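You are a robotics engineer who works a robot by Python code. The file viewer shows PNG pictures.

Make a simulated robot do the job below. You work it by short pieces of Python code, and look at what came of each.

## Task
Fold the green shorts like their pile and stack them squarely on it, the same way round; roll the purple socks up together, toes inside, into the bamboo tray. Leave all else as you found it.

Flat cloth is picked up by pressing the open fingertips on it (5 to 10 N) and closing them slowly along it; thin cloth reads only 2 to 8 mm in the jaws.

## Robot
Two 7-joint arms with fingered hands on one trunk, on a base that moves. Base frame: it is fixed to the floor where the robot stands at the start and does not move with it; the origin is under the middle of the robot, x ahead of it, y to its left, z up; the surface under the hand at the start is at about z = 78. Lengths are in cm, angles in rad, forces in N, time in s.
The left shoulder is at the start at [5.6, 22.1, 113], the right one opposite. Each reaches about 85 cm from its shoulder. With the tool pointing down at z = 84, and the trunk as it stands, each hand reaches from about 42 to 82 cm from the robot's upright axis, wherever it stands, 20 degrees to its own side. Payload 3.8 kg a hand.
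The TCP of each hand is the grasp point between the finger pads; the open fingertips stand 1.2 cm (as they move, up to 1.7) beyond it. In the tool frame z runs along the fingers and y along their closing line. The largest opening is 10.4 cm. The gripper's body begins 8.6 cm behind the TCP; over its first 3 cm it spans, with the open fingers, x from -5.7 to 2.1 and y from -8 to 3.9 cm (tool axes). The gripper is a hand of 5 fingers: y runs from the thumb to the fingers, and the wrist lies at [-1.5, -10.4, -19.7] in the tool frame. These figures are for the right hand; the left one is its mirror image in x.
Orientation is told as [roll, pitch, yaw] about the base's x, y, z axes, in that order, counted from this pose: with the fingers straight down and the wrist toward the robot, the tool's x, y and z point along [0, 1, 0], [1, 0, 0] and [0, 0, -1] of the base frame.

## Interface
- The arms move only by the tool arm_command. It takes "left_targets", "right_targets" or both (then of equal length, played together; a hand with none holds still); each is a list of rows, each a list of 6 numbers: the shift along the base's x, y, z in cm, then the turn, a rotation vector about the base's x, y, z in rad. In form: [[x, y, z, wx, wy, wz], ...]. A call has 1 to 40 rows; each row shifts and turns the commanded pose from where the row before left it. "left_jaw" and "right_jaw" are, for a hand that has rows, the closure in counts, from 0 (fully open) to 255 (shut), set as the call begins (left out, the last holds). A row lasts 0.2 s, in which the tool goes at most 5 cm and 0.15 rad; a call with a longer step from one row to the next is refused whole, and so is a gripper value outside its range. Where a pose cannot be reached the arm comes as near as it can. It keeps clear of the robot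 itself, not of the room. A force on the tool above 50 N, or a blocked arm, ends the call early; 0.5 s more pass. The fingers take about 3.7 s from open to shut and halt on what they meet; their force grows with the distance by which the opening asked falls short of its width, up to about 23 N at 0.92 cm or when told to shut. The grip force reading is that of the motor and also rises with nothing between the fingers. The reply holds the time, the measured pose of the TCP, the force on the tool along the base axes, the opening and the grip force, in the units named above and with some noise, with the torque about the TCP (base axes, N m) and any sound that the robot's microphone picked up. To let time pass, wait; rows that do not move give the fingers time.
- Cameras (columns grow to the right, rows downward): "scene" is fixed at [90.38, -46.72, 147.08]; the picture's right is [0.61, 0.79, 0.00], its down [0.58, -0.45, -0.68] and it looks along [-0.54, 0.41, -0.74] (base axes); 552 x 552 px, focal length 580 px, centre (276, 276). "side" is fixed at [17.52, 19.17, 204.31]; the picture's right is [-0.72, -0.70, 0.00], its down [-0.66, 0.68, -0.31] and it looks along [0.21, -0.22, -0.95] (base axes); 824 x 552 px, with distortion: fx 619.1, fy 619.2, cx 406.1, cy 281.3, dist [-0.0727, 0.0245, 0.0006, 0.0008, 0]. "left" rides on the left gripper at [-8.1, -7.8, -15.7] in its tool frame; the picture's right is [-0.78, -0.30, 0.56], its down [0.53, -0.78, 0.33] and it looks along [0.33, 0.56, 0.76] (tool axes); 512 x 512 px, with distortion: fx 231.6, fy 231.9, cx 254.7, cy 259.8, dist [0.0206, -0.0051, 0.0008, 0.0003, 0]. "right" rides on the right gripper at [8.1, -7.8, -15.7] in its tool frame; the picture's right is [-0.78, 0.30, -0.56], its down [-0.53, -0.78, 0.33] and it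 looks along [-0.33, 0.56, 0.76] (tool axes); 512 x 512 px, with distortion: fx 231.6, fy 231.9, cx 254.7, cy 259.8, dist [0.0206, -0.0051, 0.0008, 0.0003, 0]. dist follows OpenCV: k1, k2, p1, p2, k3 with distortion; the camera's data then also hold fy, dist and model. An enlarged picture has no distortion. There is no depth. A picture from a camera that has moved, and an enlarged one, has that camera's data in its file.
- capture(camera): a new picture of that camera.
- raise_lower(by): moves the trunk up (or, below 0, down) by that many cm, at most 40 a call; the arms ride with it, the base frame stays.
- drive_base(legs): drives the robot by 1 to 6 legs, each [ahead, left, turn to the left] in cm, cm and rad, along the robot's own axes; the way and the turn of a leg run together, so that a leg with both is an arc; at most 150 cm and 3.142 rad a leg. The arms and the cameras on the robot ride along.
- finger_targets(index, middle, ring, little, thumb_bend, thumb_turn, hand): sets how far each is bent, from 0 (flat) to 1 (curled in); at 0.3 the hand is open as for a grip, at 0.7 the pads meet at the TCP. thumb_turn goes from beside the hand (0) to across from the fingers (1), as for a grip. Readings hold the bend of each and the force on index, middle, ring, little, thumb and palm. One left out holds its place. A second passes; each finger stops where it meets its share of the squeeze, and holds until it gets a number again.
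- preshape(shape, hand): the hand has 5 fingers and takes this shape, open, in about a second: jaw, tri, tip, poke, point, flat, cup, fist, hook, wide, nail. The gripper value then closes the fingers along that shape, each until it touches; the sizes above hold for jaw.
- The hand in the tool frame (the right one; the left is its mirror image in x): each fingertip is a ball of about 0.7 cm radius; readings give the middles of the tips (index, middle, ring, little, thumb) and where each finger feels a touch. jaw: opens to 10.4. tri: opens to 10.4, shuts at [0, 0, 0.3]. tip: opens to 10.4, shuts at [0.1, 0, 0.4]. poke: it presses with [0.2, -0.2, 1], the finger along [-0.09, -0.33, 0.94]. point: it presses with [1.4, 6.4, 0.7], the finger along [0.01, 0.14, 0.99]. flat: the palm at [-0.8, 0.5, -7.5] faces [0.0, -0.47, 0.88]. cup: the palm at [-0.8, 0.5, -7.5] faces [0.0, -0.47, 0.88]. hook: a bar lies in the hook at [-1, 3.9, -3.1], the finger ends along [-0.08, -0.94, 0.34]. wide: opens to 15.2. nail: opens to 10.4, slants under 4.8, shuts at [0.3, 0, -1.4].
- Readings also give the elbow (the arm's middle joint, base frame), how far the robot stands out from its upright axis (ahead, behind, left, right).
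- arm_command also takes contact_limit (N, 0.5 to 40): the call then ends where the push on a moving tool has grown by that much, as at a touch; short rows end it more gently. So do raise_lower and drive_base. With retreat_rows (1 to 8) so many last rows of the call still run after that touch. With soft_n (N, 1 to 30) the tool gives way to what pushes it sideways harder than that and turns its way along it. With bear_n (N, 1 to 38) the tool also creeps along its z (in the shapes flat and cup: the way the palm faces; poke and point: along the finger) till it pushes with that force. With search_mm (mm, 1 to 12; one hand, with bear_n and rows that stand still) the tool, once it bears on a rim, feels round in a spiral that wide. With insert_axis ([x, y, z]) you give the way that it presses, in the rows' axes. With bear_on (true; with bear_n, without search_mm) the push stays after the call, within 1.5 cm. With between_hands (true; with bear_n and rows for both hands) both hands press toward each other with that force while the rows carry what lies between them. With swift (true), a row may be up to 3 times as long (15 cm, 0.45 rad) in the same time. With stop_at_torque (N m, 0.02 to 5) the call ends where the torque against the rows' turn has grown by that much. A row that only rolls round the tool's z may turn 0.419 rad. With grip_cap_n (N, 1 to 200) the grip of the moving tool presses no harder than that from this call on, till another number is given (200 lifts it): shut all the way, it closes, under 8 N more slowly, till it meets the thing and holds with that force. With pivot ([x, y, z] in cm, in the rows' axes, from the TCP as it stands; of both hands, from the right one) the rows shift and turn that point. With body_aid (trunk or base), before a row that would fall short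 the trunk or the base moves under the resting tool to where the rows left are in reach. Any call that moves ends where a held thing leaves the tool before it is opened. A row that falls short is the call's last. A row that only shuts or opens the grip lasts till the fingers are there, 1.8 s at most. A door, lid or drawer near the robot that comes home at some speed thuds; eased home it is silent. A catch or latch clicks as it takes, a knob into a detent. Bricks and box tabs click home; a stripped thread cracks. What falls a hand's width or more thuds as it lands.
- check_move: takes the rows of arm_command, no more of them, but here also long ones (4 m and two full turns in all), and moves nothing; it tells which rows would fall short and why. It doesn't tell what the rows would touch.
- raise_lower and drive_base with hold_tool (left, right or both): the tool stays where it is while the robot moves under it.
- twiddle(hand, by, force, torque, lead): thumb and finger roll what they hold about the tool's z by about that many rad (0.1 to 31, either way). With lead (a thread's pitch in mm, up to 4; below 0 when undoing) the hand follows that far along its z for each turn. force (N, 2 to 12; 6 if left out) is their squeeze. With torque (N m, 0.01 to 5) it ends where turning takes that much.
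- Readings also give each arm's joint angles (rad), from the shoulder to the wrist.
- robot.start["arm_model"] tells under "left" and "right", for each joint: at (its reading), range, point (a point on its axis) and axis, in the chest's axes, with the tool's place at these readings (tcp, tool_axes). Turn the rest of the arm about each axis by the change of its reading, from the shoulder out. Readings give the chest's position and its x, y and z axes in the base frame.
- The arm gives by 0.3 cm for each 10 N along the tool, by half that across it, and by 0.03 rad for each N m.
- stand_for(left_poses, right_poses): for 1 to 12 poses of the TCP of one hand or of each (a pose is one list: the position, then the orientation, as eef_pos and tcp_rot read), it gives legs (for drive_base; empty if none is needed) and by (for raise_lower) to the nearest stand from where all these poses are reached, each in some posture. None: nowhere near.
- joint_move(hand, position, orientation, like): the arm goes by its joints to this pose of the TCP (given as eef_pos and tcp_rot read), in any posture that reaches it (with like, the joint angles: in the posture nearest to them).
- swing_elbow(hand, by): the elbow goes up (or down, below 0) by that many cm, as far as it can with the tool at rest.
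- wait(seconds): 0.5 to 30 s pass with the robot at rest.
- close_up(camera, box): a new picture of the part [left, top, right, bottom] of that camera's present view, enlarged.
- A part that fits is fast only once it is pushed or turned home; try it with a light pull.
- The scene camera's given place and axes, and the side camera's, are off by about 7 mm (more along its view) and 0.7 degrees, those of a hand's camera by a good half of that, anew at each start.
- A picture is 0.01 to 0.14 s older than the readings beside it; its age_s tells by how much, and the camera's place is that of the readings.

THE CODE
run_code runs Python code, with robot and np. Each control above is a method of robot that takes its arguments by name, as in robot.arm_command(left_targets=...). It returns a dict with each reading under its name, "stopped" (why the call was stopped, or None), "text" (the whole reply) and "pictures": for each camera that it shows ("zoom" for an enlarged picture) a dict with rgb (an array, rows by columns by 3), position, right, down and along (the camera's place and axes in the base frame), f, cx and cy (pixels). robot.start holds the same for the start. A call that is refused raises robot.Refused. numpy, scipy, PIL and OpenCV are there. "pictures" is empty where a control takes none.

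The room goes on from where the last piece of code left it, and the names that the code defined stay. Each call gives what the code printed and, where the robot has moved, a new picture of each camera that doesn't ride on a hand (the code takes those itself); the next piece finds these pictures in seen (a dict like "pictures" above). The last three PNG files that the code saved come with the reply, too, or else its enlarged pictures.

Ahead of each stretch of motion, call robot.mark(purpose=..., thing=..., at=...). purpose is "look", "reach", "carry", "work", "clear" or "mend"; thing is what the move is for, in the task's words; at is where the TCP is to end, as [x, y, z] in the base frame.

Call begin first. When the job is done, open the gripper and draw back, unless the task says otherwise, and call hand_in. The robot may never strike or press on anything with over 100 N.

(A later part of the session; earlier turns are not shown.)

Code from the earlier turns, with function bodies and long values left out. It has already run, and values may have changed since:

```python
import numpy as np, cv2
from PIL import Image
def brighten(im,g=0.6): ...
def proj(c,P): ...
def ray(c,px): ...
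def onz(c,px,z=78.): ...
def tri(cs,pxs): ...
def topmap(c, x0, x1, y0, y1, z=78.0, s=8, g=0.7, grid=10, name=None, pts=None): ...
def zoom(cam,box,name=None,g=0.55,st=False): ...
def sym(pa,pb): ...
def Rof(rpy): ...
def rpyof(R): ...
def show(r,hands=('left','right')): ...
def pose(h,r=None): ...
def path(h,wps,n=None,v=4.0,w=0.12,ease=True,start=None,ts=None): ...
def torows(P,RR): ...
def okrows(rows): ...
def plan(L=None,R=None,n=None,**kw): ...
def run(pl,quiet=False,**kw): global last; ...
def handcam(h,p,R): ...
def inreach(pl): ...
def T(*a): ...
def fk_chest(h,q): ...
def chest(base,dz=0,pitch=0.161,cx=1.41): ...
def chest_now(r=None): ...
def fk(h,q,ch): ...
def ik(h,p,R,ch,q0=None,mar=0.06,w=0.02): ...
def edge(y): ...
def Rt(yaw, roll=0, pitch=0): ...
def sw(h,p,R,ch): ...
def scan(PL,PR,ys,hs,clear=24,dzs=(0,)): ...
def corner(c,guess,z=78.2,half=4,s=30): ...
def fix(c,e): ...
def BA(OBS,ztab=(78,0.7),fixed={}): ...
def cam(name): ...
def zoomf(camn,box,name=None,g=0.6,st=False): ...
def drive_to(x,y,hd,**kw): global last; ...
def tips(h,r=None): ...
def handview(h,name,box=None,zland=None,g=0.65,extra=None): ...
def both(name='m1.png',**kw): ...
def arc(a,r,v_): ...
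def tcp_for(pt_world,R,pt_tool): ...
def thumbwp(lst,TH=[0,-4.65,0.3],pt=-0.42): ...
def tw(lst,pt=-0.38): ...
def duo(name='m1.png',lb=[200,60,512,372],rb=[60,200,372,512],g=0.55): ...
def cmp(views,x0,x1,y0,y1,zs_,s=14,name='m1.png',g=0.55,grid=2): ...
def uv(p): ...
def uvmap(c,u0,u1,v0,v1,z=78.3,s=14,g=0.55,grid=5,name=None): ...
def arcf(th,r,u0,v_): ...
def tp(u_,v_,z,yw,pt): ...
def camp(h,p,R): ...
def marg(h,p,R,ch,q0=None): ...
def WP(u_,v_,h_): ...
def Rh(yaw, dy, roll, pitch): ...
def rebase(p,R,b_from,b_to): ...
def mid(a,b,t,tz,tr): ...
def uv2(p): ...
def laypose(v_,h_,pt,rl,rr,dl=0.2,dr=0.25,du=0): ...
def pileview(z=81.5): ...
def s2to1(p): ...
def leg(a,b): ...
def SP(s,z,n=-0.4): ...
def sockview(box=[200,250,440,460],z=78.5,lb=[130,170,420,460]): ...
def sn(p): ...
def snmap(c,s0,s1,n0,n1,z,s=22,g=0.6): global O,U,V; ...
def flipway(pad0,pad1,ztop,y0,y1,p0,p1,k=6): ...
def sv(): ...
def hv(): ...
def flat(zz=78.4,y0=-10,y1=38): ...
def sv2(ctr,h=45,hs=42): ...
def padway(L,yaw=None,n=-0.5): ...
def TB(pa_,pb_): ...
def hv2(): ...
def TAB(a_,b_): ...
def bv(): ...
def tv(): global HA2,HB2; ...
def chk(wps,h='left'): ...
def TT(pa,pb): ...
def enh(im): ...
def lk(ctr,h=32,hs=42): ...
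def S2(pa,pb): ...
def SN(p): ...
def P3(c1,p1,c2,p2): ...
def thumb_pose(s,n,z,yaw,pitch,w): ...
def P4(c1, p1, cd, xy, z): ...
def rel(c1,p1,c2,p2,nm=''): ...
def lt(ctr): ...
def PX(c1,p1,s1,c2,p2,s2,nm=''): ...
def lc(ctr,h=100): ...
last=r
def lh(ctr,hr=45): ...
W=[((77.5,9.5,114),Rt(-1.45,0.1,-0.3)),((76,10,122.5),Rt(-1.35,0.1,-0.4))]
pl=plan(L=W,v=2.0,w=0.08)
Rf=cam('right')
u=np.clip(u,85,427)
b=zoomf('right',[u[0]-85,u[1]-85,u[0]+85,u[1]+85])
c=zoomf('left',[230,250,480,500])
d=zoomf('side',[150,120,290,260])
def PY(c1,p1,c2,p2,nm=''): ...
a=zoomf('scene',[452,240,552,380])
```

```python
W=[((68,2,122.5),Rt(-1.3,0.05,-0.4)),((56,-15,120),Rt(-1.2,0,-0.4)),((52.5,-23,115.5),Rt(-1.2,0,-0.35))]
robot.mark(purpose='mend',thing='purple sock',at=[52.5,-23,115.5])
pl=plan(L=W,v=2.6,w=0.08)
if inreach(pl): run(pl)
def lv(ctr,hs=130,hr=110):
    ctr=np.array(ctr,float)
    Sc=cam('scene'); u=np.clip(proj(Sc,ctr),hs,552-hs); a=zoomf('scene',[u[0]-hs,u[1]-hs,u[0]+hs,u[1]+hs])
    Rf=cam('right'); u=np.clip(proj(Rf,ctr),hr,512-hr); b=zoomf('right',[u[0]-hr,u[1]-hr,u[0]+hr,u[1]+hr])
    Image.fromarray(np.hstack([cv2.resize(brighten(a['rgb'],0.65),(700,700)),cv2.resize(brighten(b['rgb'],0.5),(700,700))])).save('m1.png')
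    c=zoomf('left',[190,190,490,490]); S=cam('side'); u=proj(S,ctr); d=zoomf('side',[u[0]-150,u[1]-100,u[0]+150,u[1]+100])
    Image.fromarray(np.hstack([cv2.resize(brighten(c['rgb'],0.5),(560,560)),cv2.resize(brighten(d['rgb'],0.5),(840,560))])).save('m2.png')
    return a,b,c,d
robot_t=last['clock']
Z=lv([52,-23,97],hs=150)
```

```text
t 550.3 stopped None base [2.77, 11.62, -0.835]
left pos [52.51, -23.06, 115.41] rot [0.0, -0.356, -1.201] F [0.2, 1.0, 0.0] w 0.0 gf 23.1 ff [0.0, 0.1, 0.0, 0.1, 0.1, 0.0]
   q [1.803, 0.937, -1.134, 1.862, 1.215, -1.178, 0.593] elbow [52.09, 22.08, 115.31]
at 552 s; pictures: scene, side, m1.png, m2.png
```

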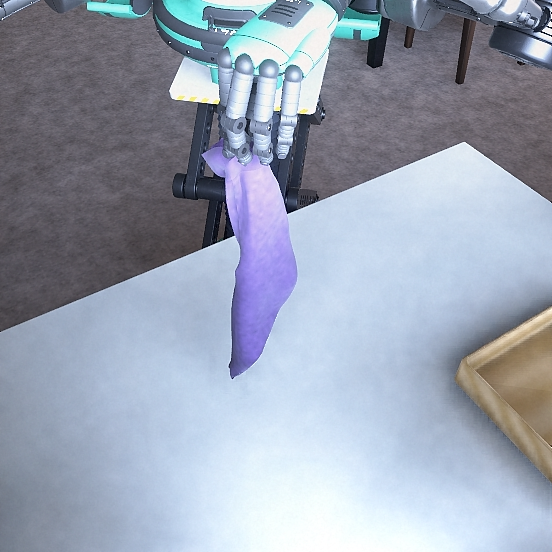

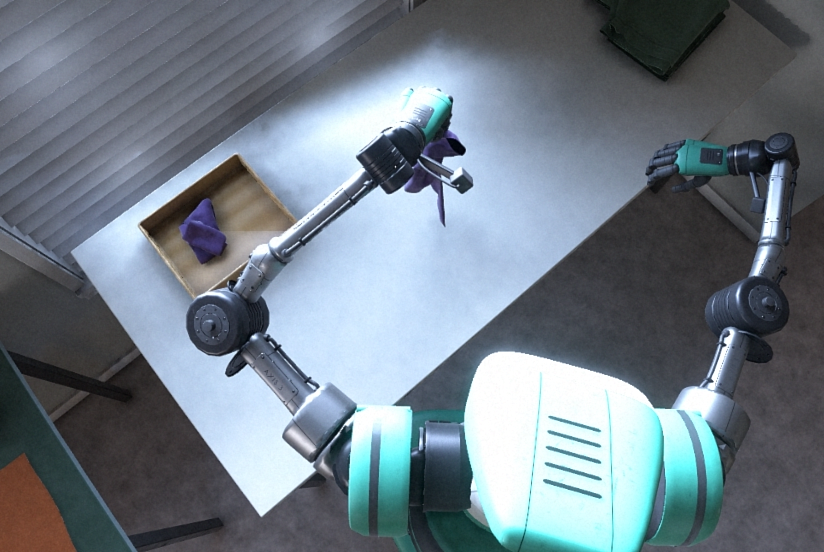

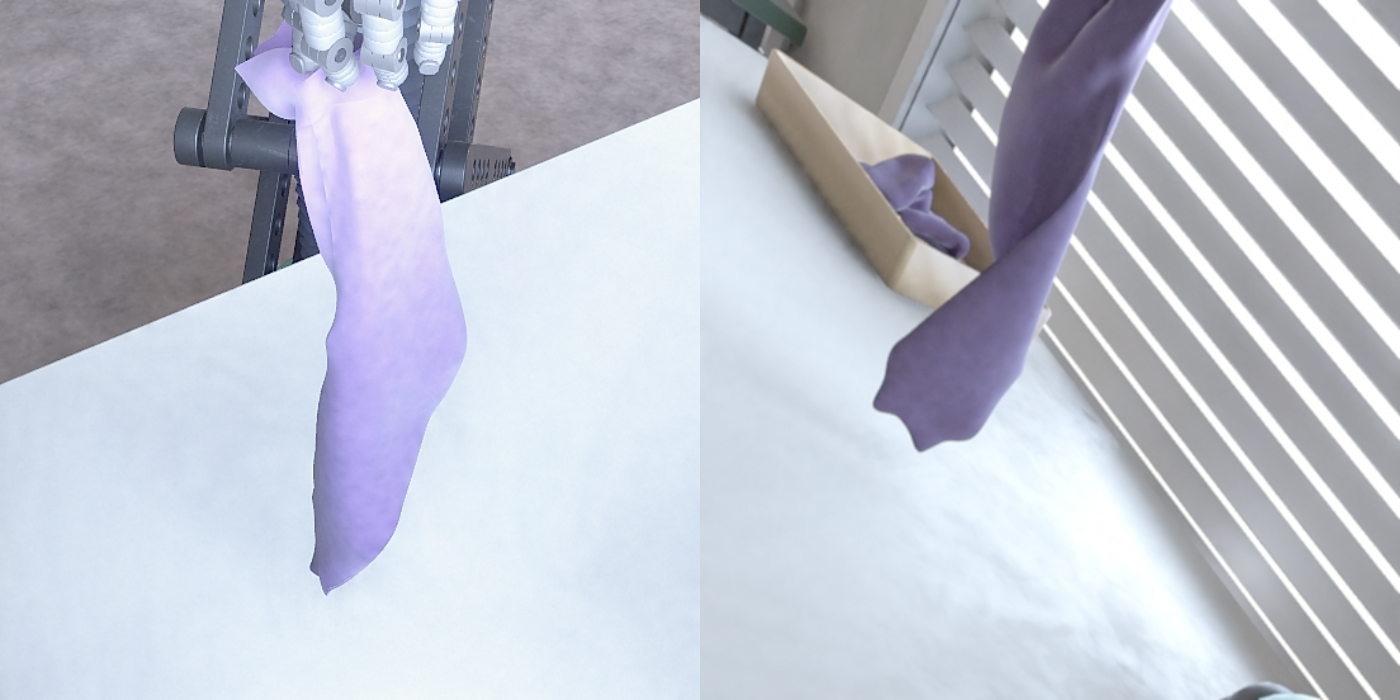

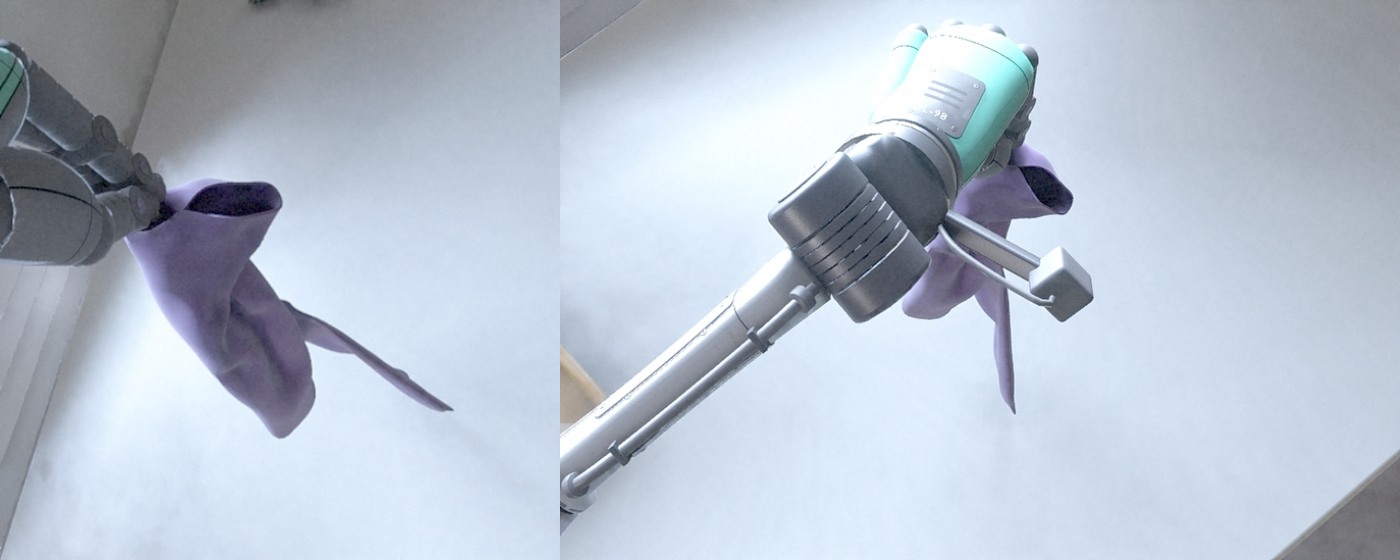

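```python
W=[((53.2,-20.5,112.5),Rt(-1.25,0,-0.33)),((54.5,-14,107.5),Rt(-1.55,0,-0.28)),((54.8,-5,101.5),Rt(-2.0,0,-0.2))]
robot.mark(purpose='mend',thing='purple sock',at=[54.8,-5,101.5])
pl=plan(L=W,v=2.0,w=0.09)
if inreach(pl): run(pl)
Z=lv([53,-12,88],hs=140,hr=80)
```

```text
t 555.3 stopped None base [2.77, 11.62, -0.835]
left pos [54.83, -4.93, 101.54] rot [-0.002, -0.199, -1.997] F [-0.5, -0.5, -0.4] w 0.0 gf 23.7 ff [0.1, 0.1, 0.0, 0.0, 0.0, 0.0]
   q [1.428, 1.456, -1.066, 1.848, 2.199, -1.173, -0.843] elbow [48.18, 36.38, 112.19]
at 555 s; pictures: scene, side, m1.png, m2.png
```

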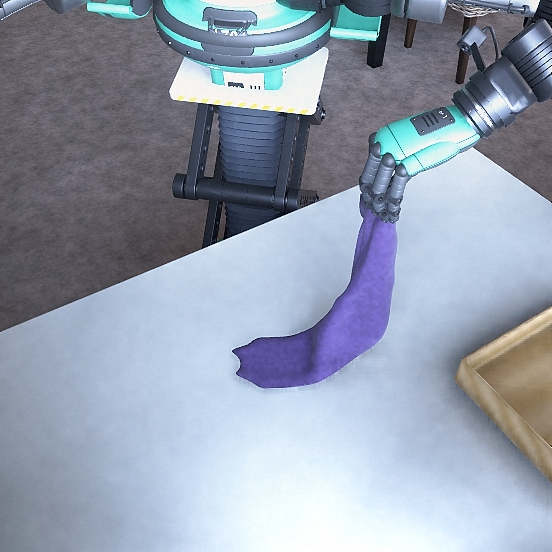

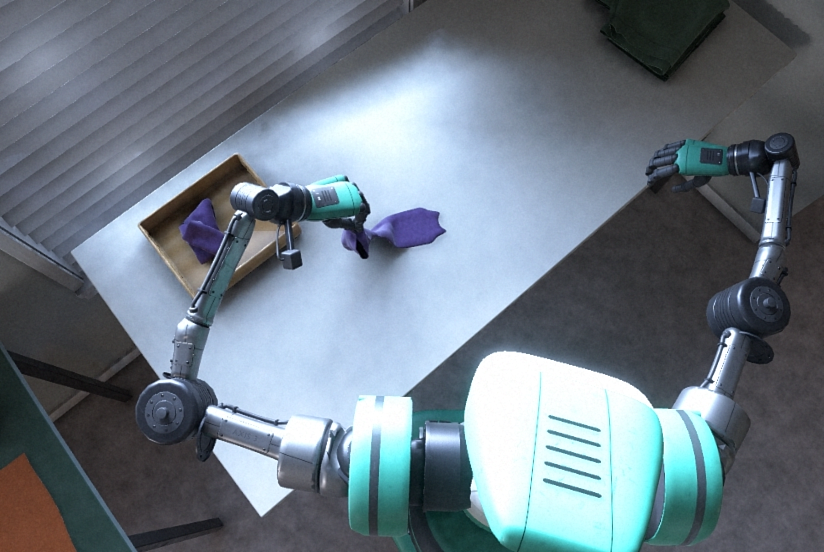

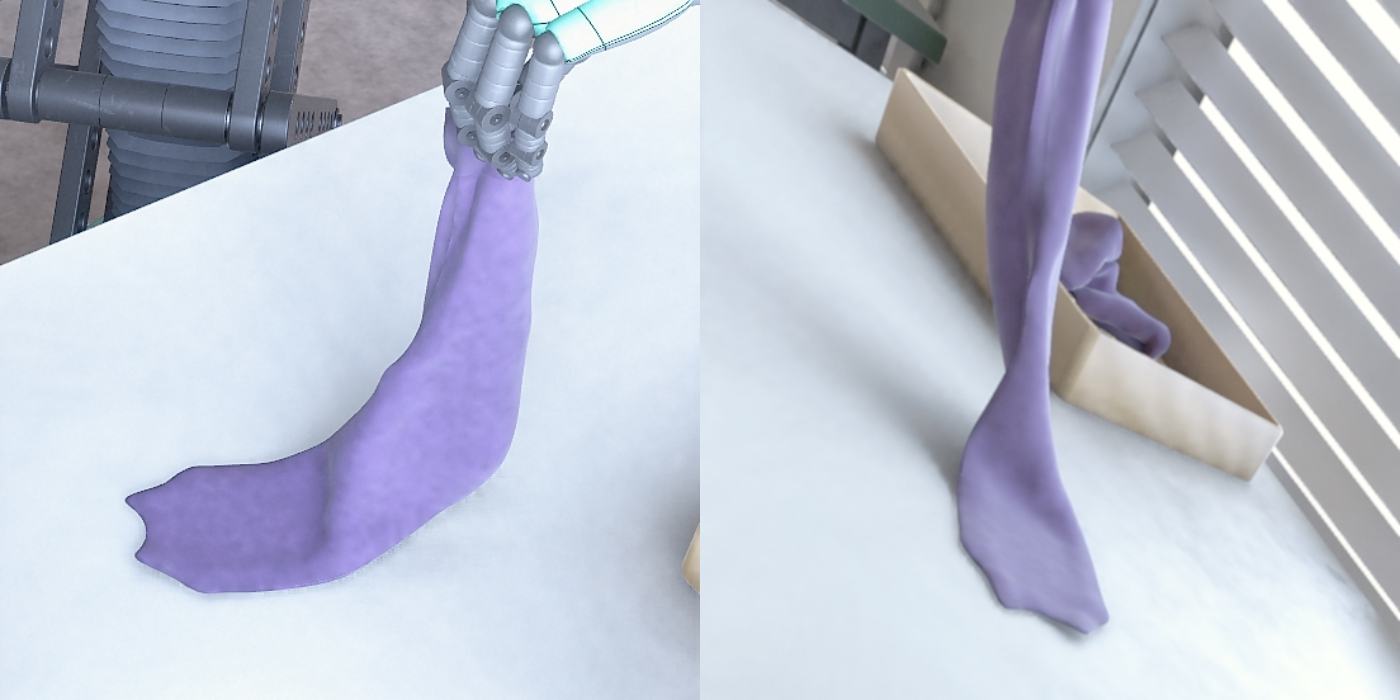

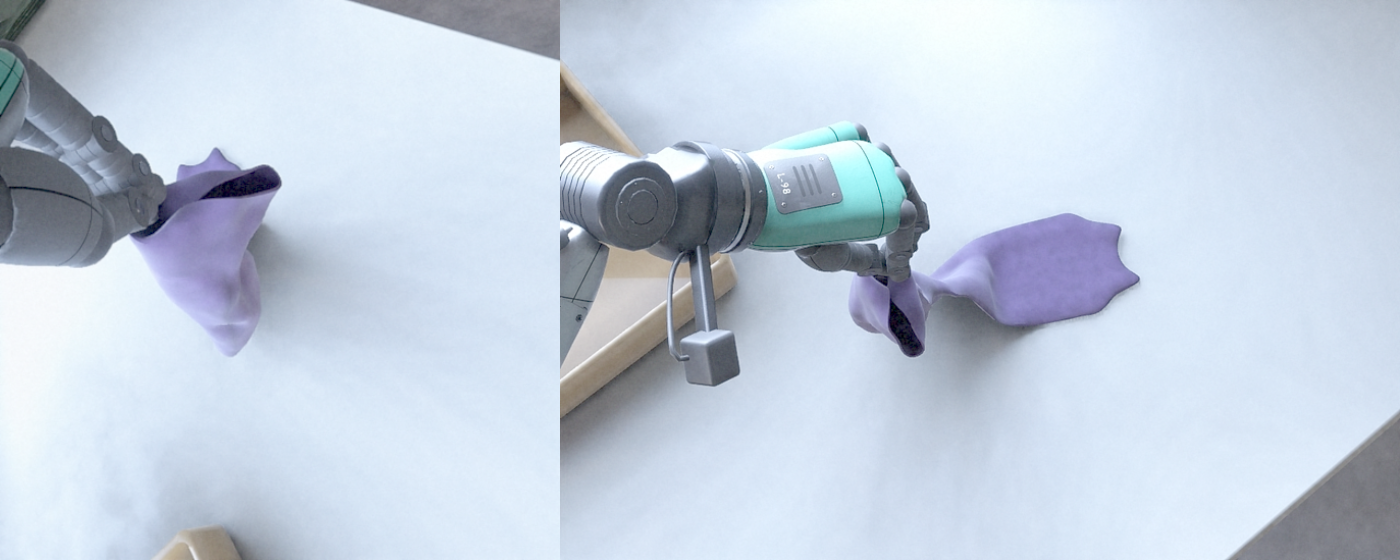

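```python
W=[((51.0,1.5,95.5),Rt(-2.0,0,-0.2)),((49.5,9.5,88.5),Rt(-1.8,0,-0.25))]
robot.mark(purpose='mend',thing='purple sock',at=[49.5,9.5,88.5])
pl=plan(L=W,v=2.0,w=0.09)
if inreach(pl): run(pl)
Z=lv([52,-5,82],hs=120,hr=60)
```

```text
t 558.7 stopped None base [2.77, 11.62, -0.835]
left pos [49.51, 9.5, 88.43] rot [-0.003, -0.246, -1.801] F [-0.3, 0.0, 0.0] w 0.0 gf 23.0 ff [0.1, 0.1, 0.0, 0.0, 0.1, 0.0]
   q [1.34, 2.082, -1.555, 2.238, 2.485, -0.749, -1.393] elbow [35.5, 47.7, 117.2]
at 559 s; pictures: scene, side, m1.png, m2.png
```

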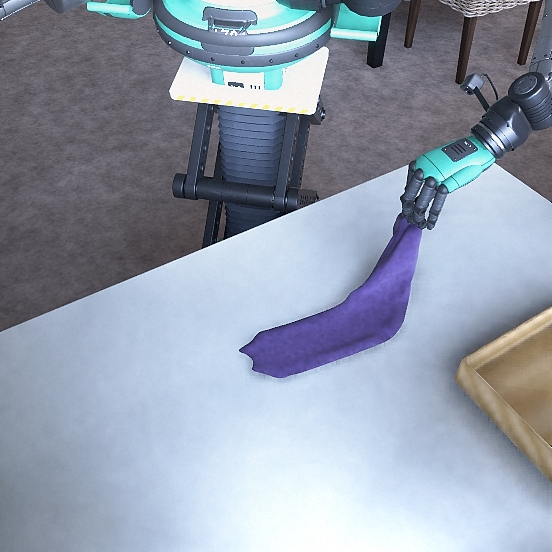

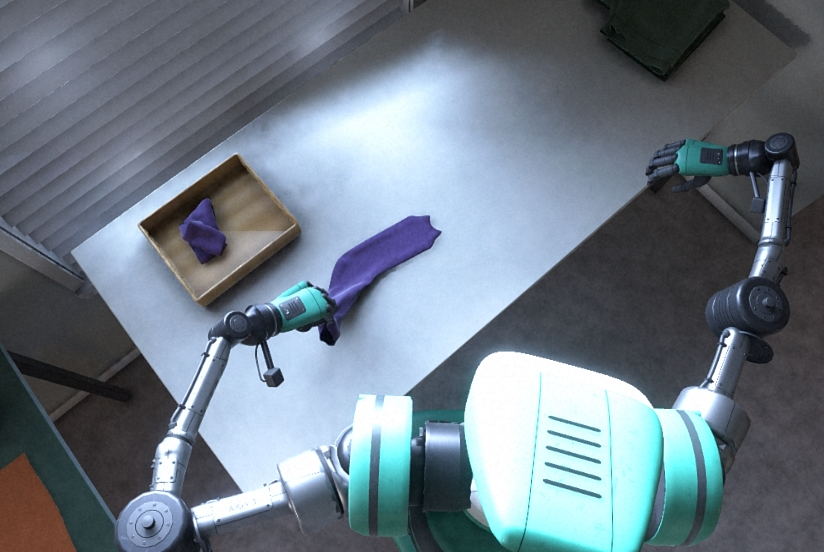

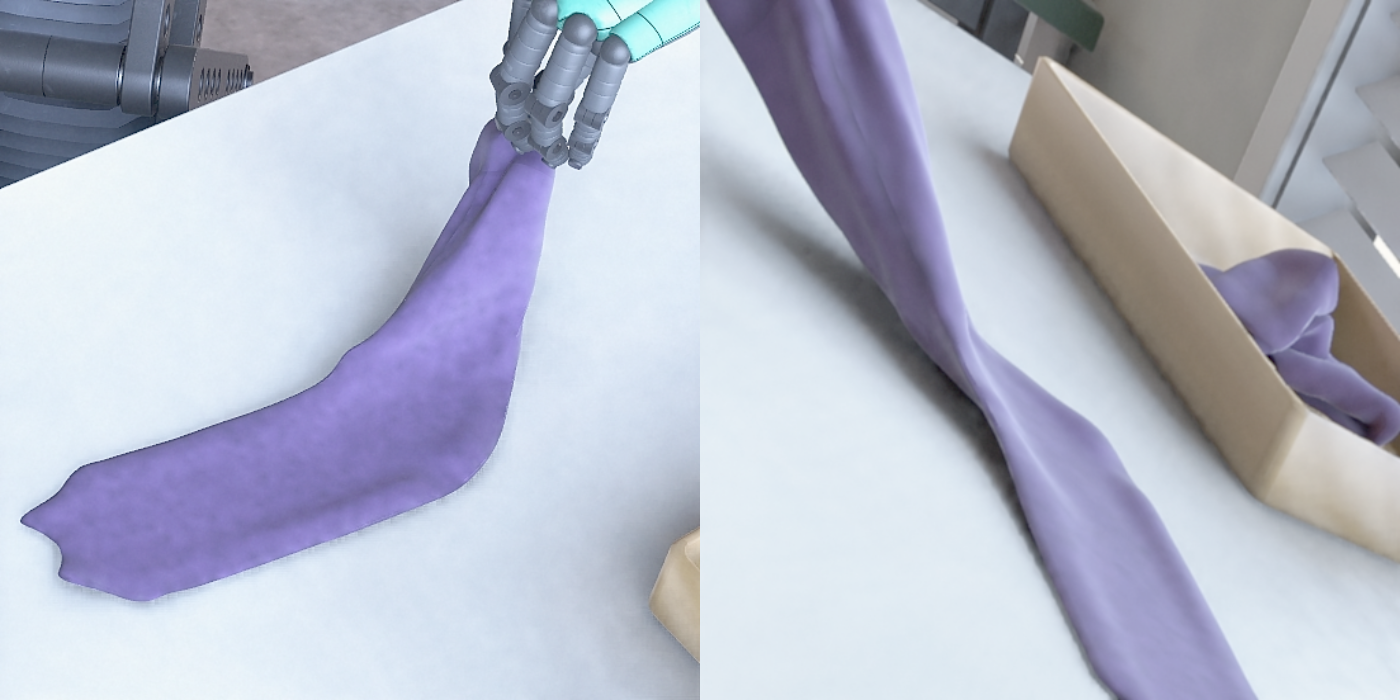

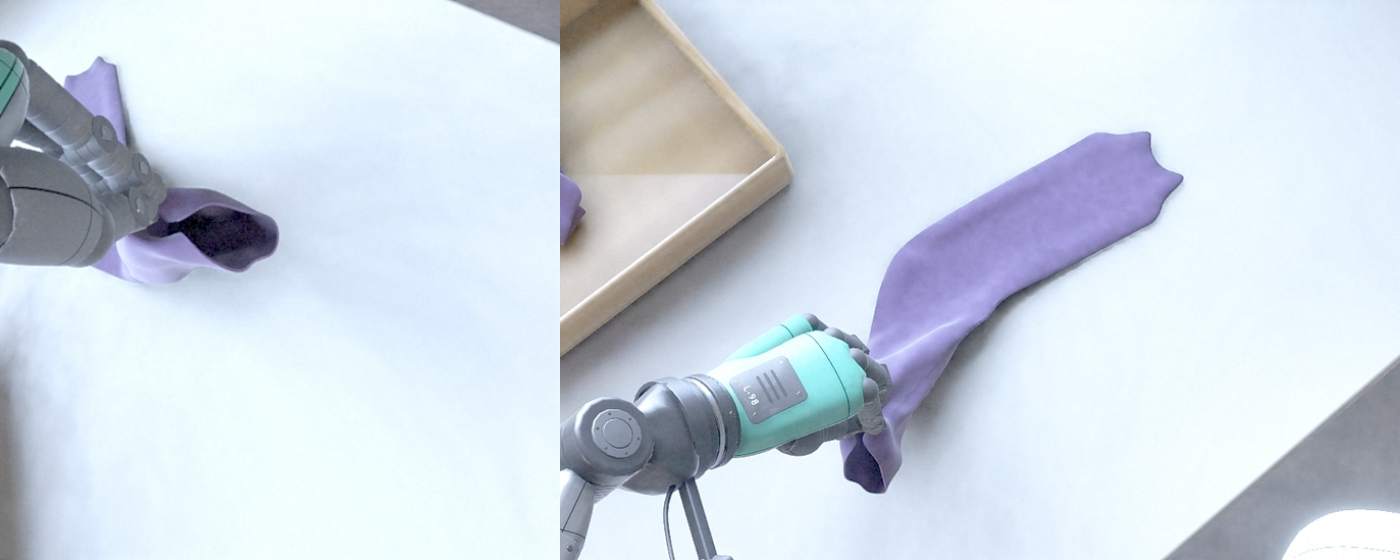

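```python
W=[((49.6,13.6,83.6),Rt(-1.55,0.45,-0.25))]
robot.mark(purpose='mend',thing='purple sock',at=[49.6,13.6,83.6])
pl=plan(L=W,v=1.5,w=0.1)
if inreach(pl): run(pl)
Z=lv([51,5,80],hs=70,hr=40)
Image.fromarray(topmap(Z[3],38,64,-12,22,z=78.2,s=24,grid=2,g=0.5)).save('m3.png')
```

```text
8 rows: left hand would fall short: row 8 (row 8: joint 4 at its end (1 is at the shoulder); short by 0.4 cm and 0.052 rad; the last pose is in reach with the trunk moved by 5.0 cm; with body_aid the robot looks for a place from which the rows are in reach)
left fingertips at the last pose, as now bent (base frame): [[49.0, 13.0, 83.0], [50.4, 13.3, 83.5], [52.0, 13.9, 84.8], [52.9, 14.3, 86.6], [49.4, 13.7, 83.4]]
at 559 s; pictures: scene, side, m1.png, m2.png, m3.png
```

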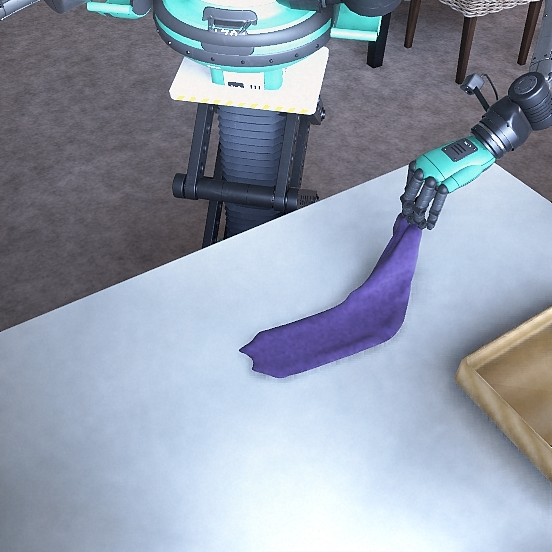

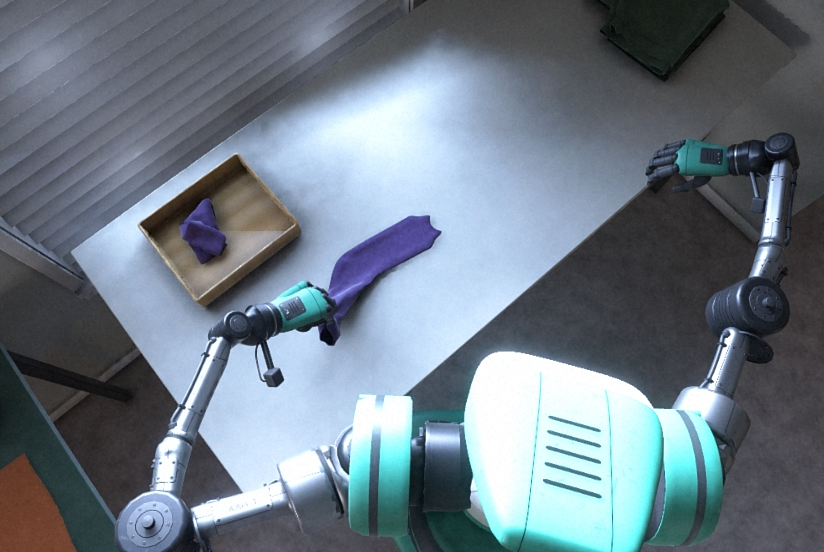

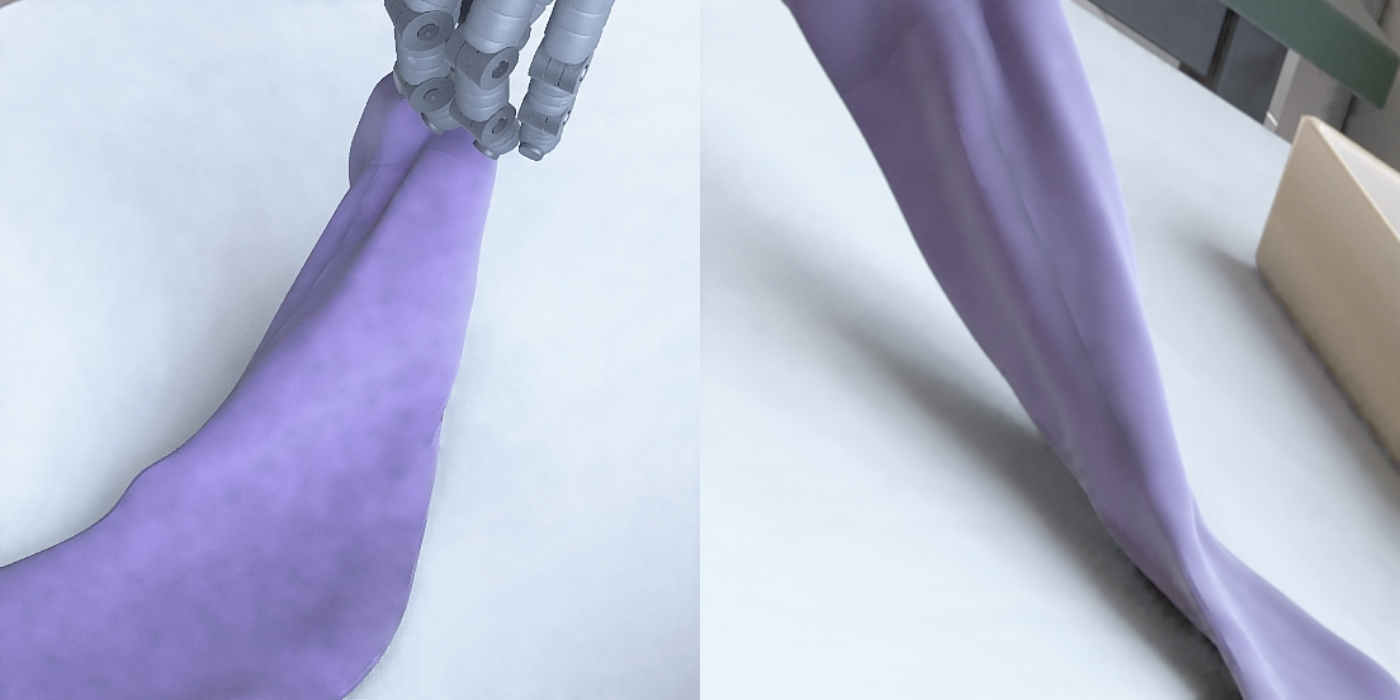

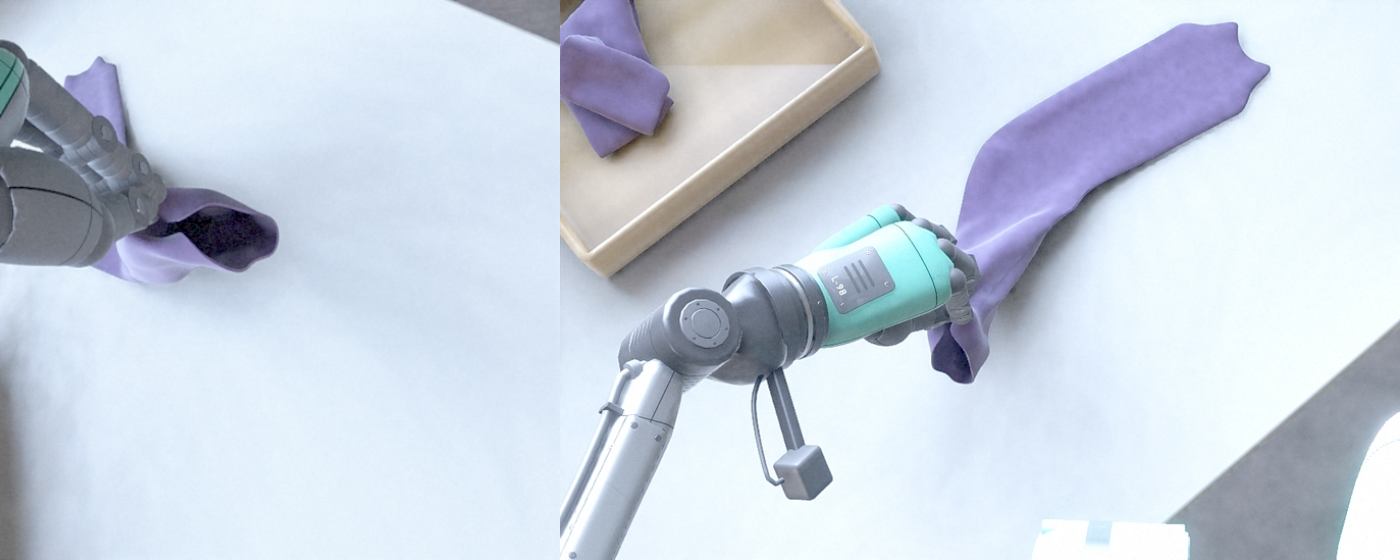

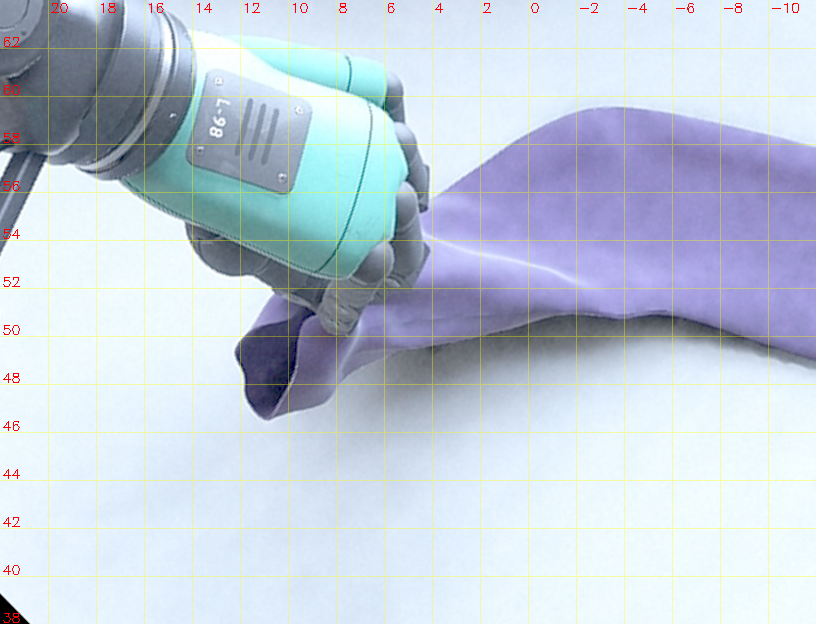

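```python
W=[((49.3,12.6,84.0),Rt(-1.6,0.1,-0.25)),((48.6,14.2,80.8),Rt(-1.45,0.15,-0.25))]
robot.mark(purpose='mend',thing='purple sock',at=[48.6,14.2,80.8])
pl=plan(L=W,v=1.5,w=0.1)
if inreach(pl): run(pl,contact_limit=5)
Z=lv([51,7,80],hs=70,hr=40)
Image.fromarray(topmap(Z[3],38,64,-12,22,z=78.2,s=24,grid=2,g=0.5)).save('m3.png')
```

```text
t 563.0 stopped None base [2.77, 11.62, -0.835]
left pos [48.52, 14.12, 80.91] rot [0.15, -0.255, -1.447] F [0.0, 0.7, 0.1] w 0.0 gf 2.6 ff [0.1, 0.0, 0.0, 0.1, 0.1, 0.1]
   q [1.41, 2.288, -2.005, 2.403, 2.433, -0.225, -1.602] elbow [29.21, 50.01, 116.99]
at 563 s; pictures: scene, side, m1.png, m2.png, m3.png
```

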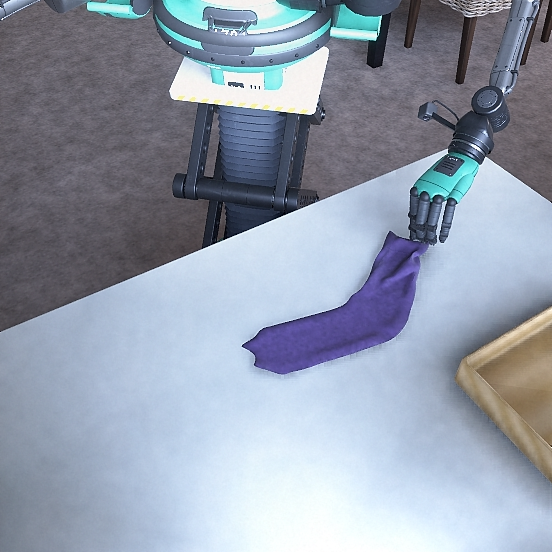

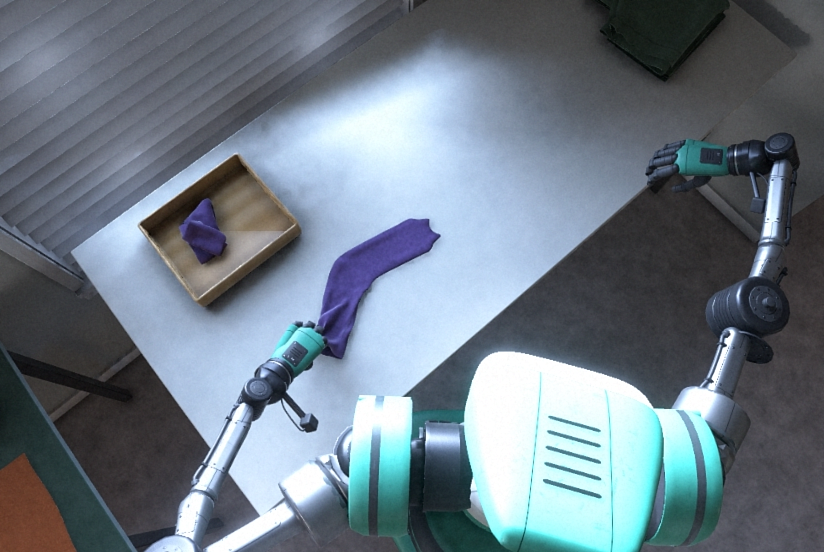

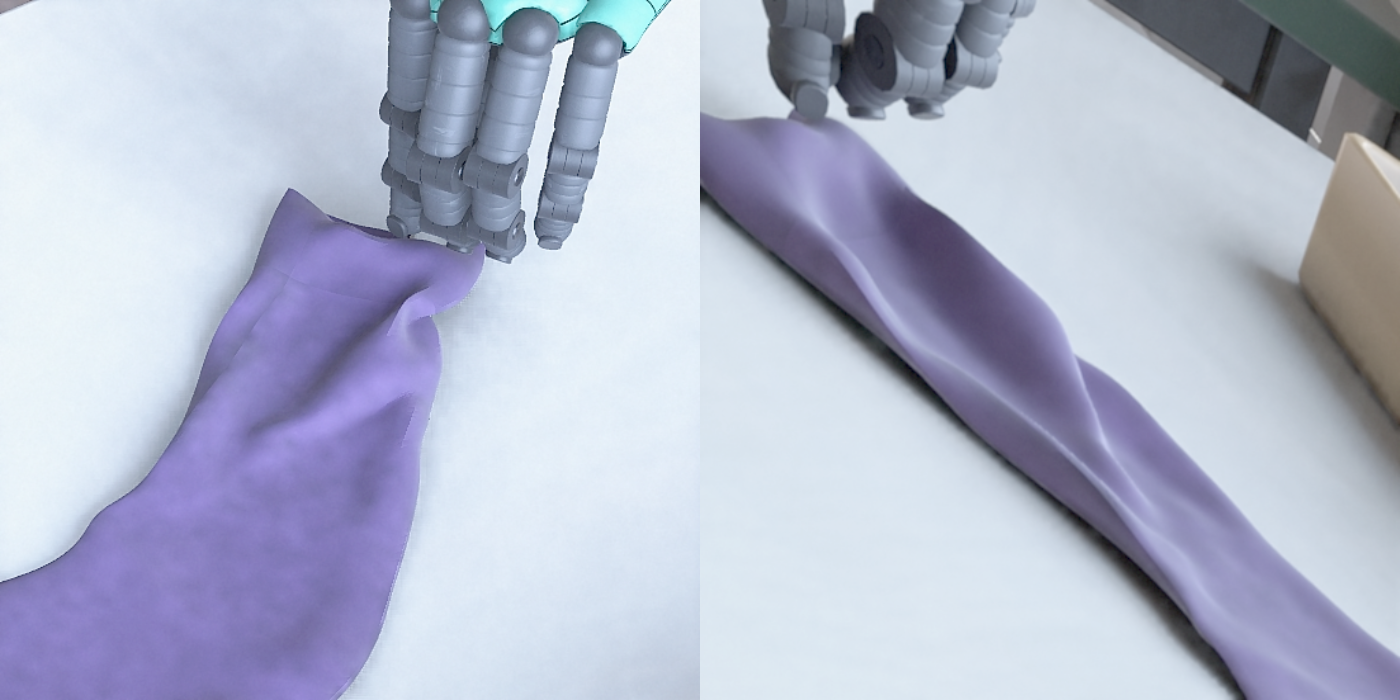

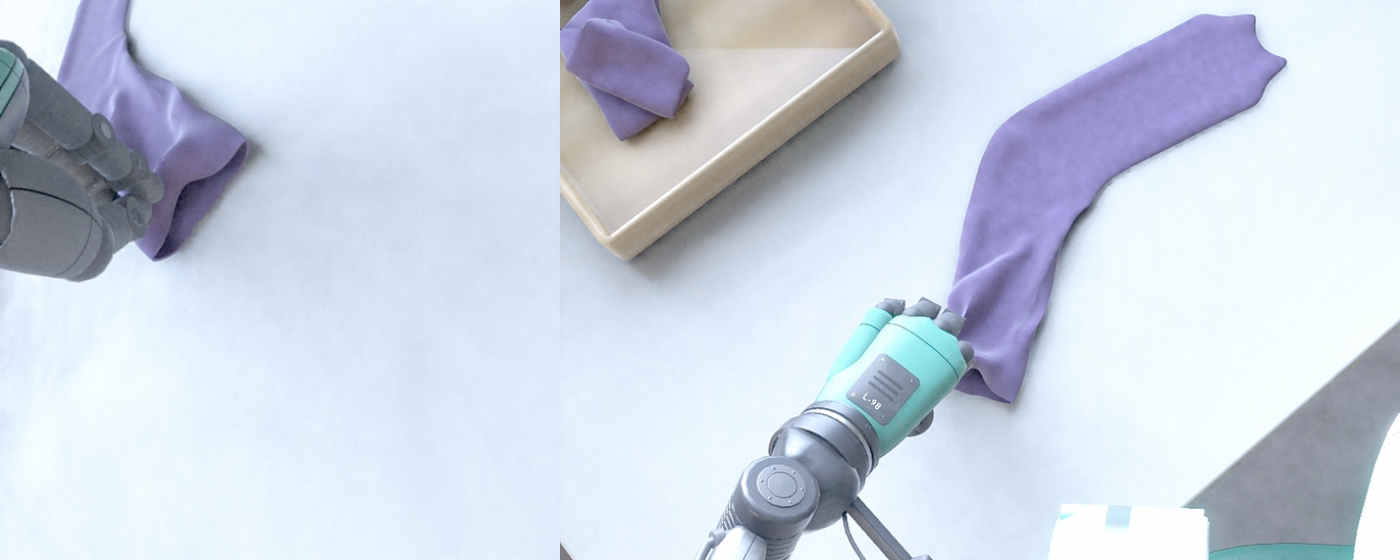

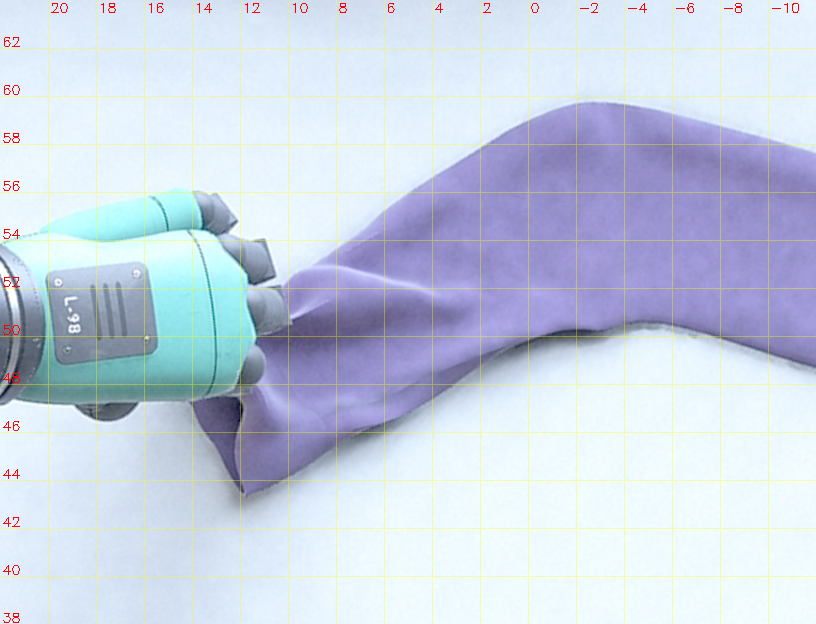

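```python
d=zoomf('side',[160,190,260,275]); 
Rf=cam('right'); u=proj(Rf,np.array([82,14,82.])); b=zoomf('right',[u[0]-20,u[1]-20,u[0]+20,u[1]+20])
Image.fromarray(np.hstack([cv2.resize(topmap(d,74,92,4,22,z=79.5,s=39,grid=2,g=0.42),(700,700)),cv2.resize(brighten(b['rgb'],0.45),(700,700))])).save('m1.png')
DB,BB=d,b
d=zoomf('side',[300,200,470,380]); zc=zoomf('scene',[225,200,445,420])
Image.fromarray(np.vstack([topmap(d,40,62,-28,18,z=78.0,s=22,grid=2,g=0.5),topmap(zc,40,62,-28,18,z=78.0,s=22,grid=2,g=0.6)])).save('m2.png')
```

```text
at 563 s; pictures: m1.png, m2.png
```

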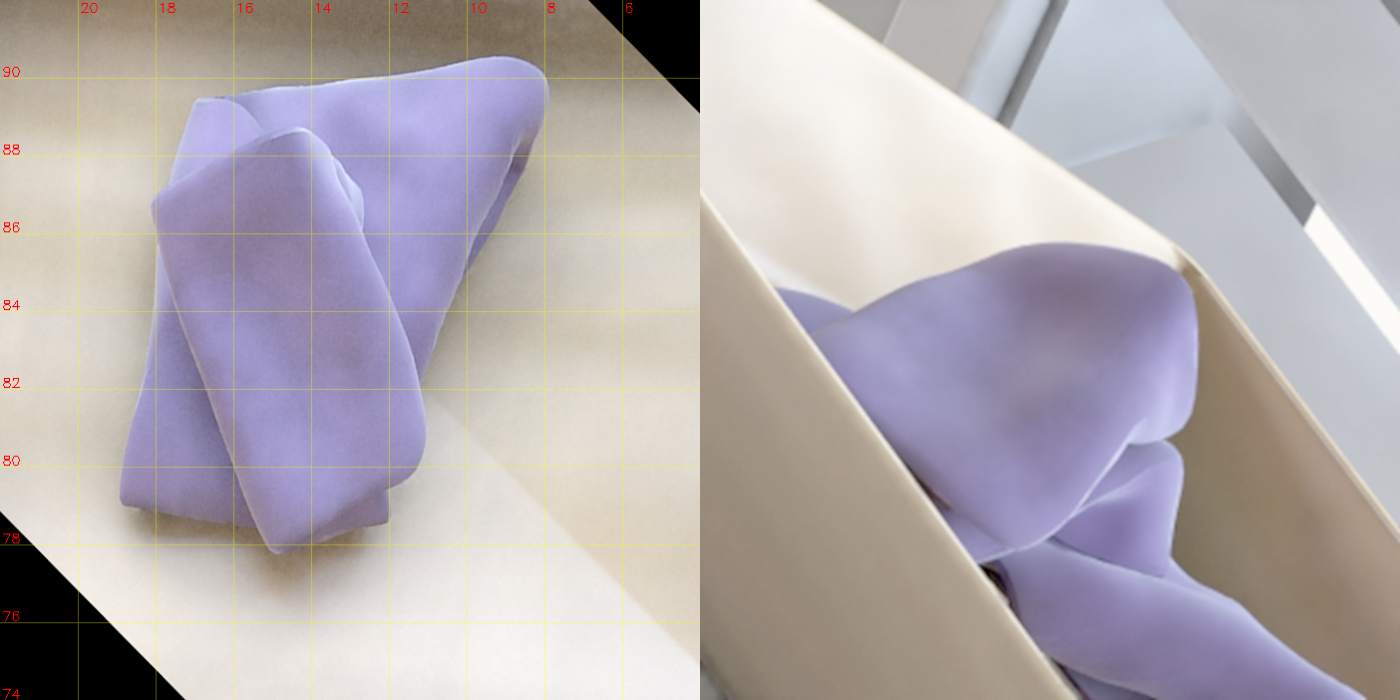

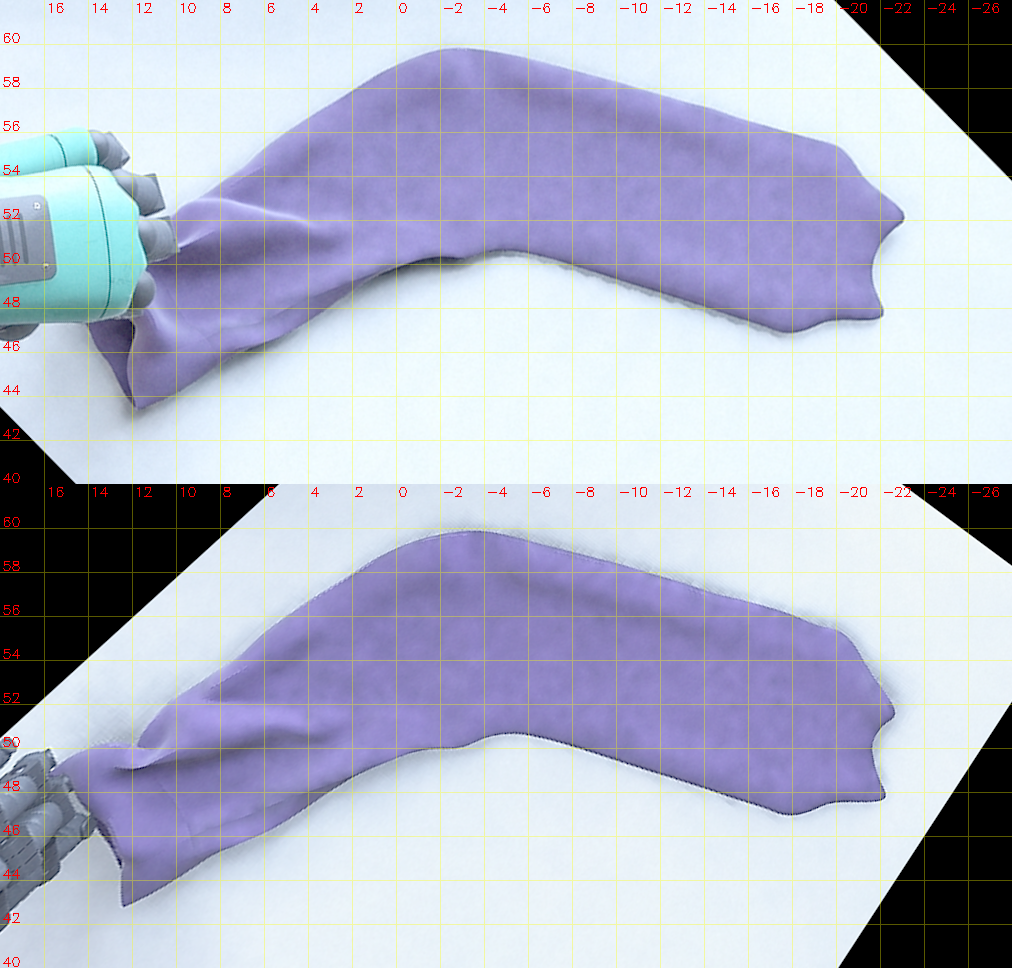

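```python
W=[((51,15,87),Rt(-1.45,0.1,-0.2)),((66,14.5,94),Rt(-1.45,0.05,-0.1)),((80,11,93),Rt(-1.4,0.05,0.0))]
robot.mark(purpose='reach',thing='purple sock',at=[80,11,93])
pl=plan(L=W,v=3.2,w=0.1)
if inreach(pl): run(pl,left_jaw=165)
Lf=cam('left'); u=proj(Lf,np.array([84,14,80.])); print(u,Lf['position']); u=np.clip(u,75,437); C3=zoomf('left',[u[0]-75,u[1]-75,u[0]+75,u[1]+75])
Image.fromarray(cv2.resize(brighten(C3['rgb'],0.48),(768,768))).save('m1.png')
```

```text
t 566.8 stopped None base [2.77, 11.62, -0.835]
left pos [80.14, 11.06, 92.94] rot [0.056, 0.004, -1.398] F [-0.1, 0.0, 0.2] w 3.53 gf 0.1 ff [0.1, 0.0, 0.1, 0.1, 0.0, 0.0]
   q [1.096, 1.363, -0.754, 1.107, 1.854, -1.243, -0.958] elbow [48.82, 34.91, 109.71]
[297.09146035 349.69288661] [ 69.89811257  17.45104005 108.36808817]
at 567 s; pictures: scene, side, m1.png
```

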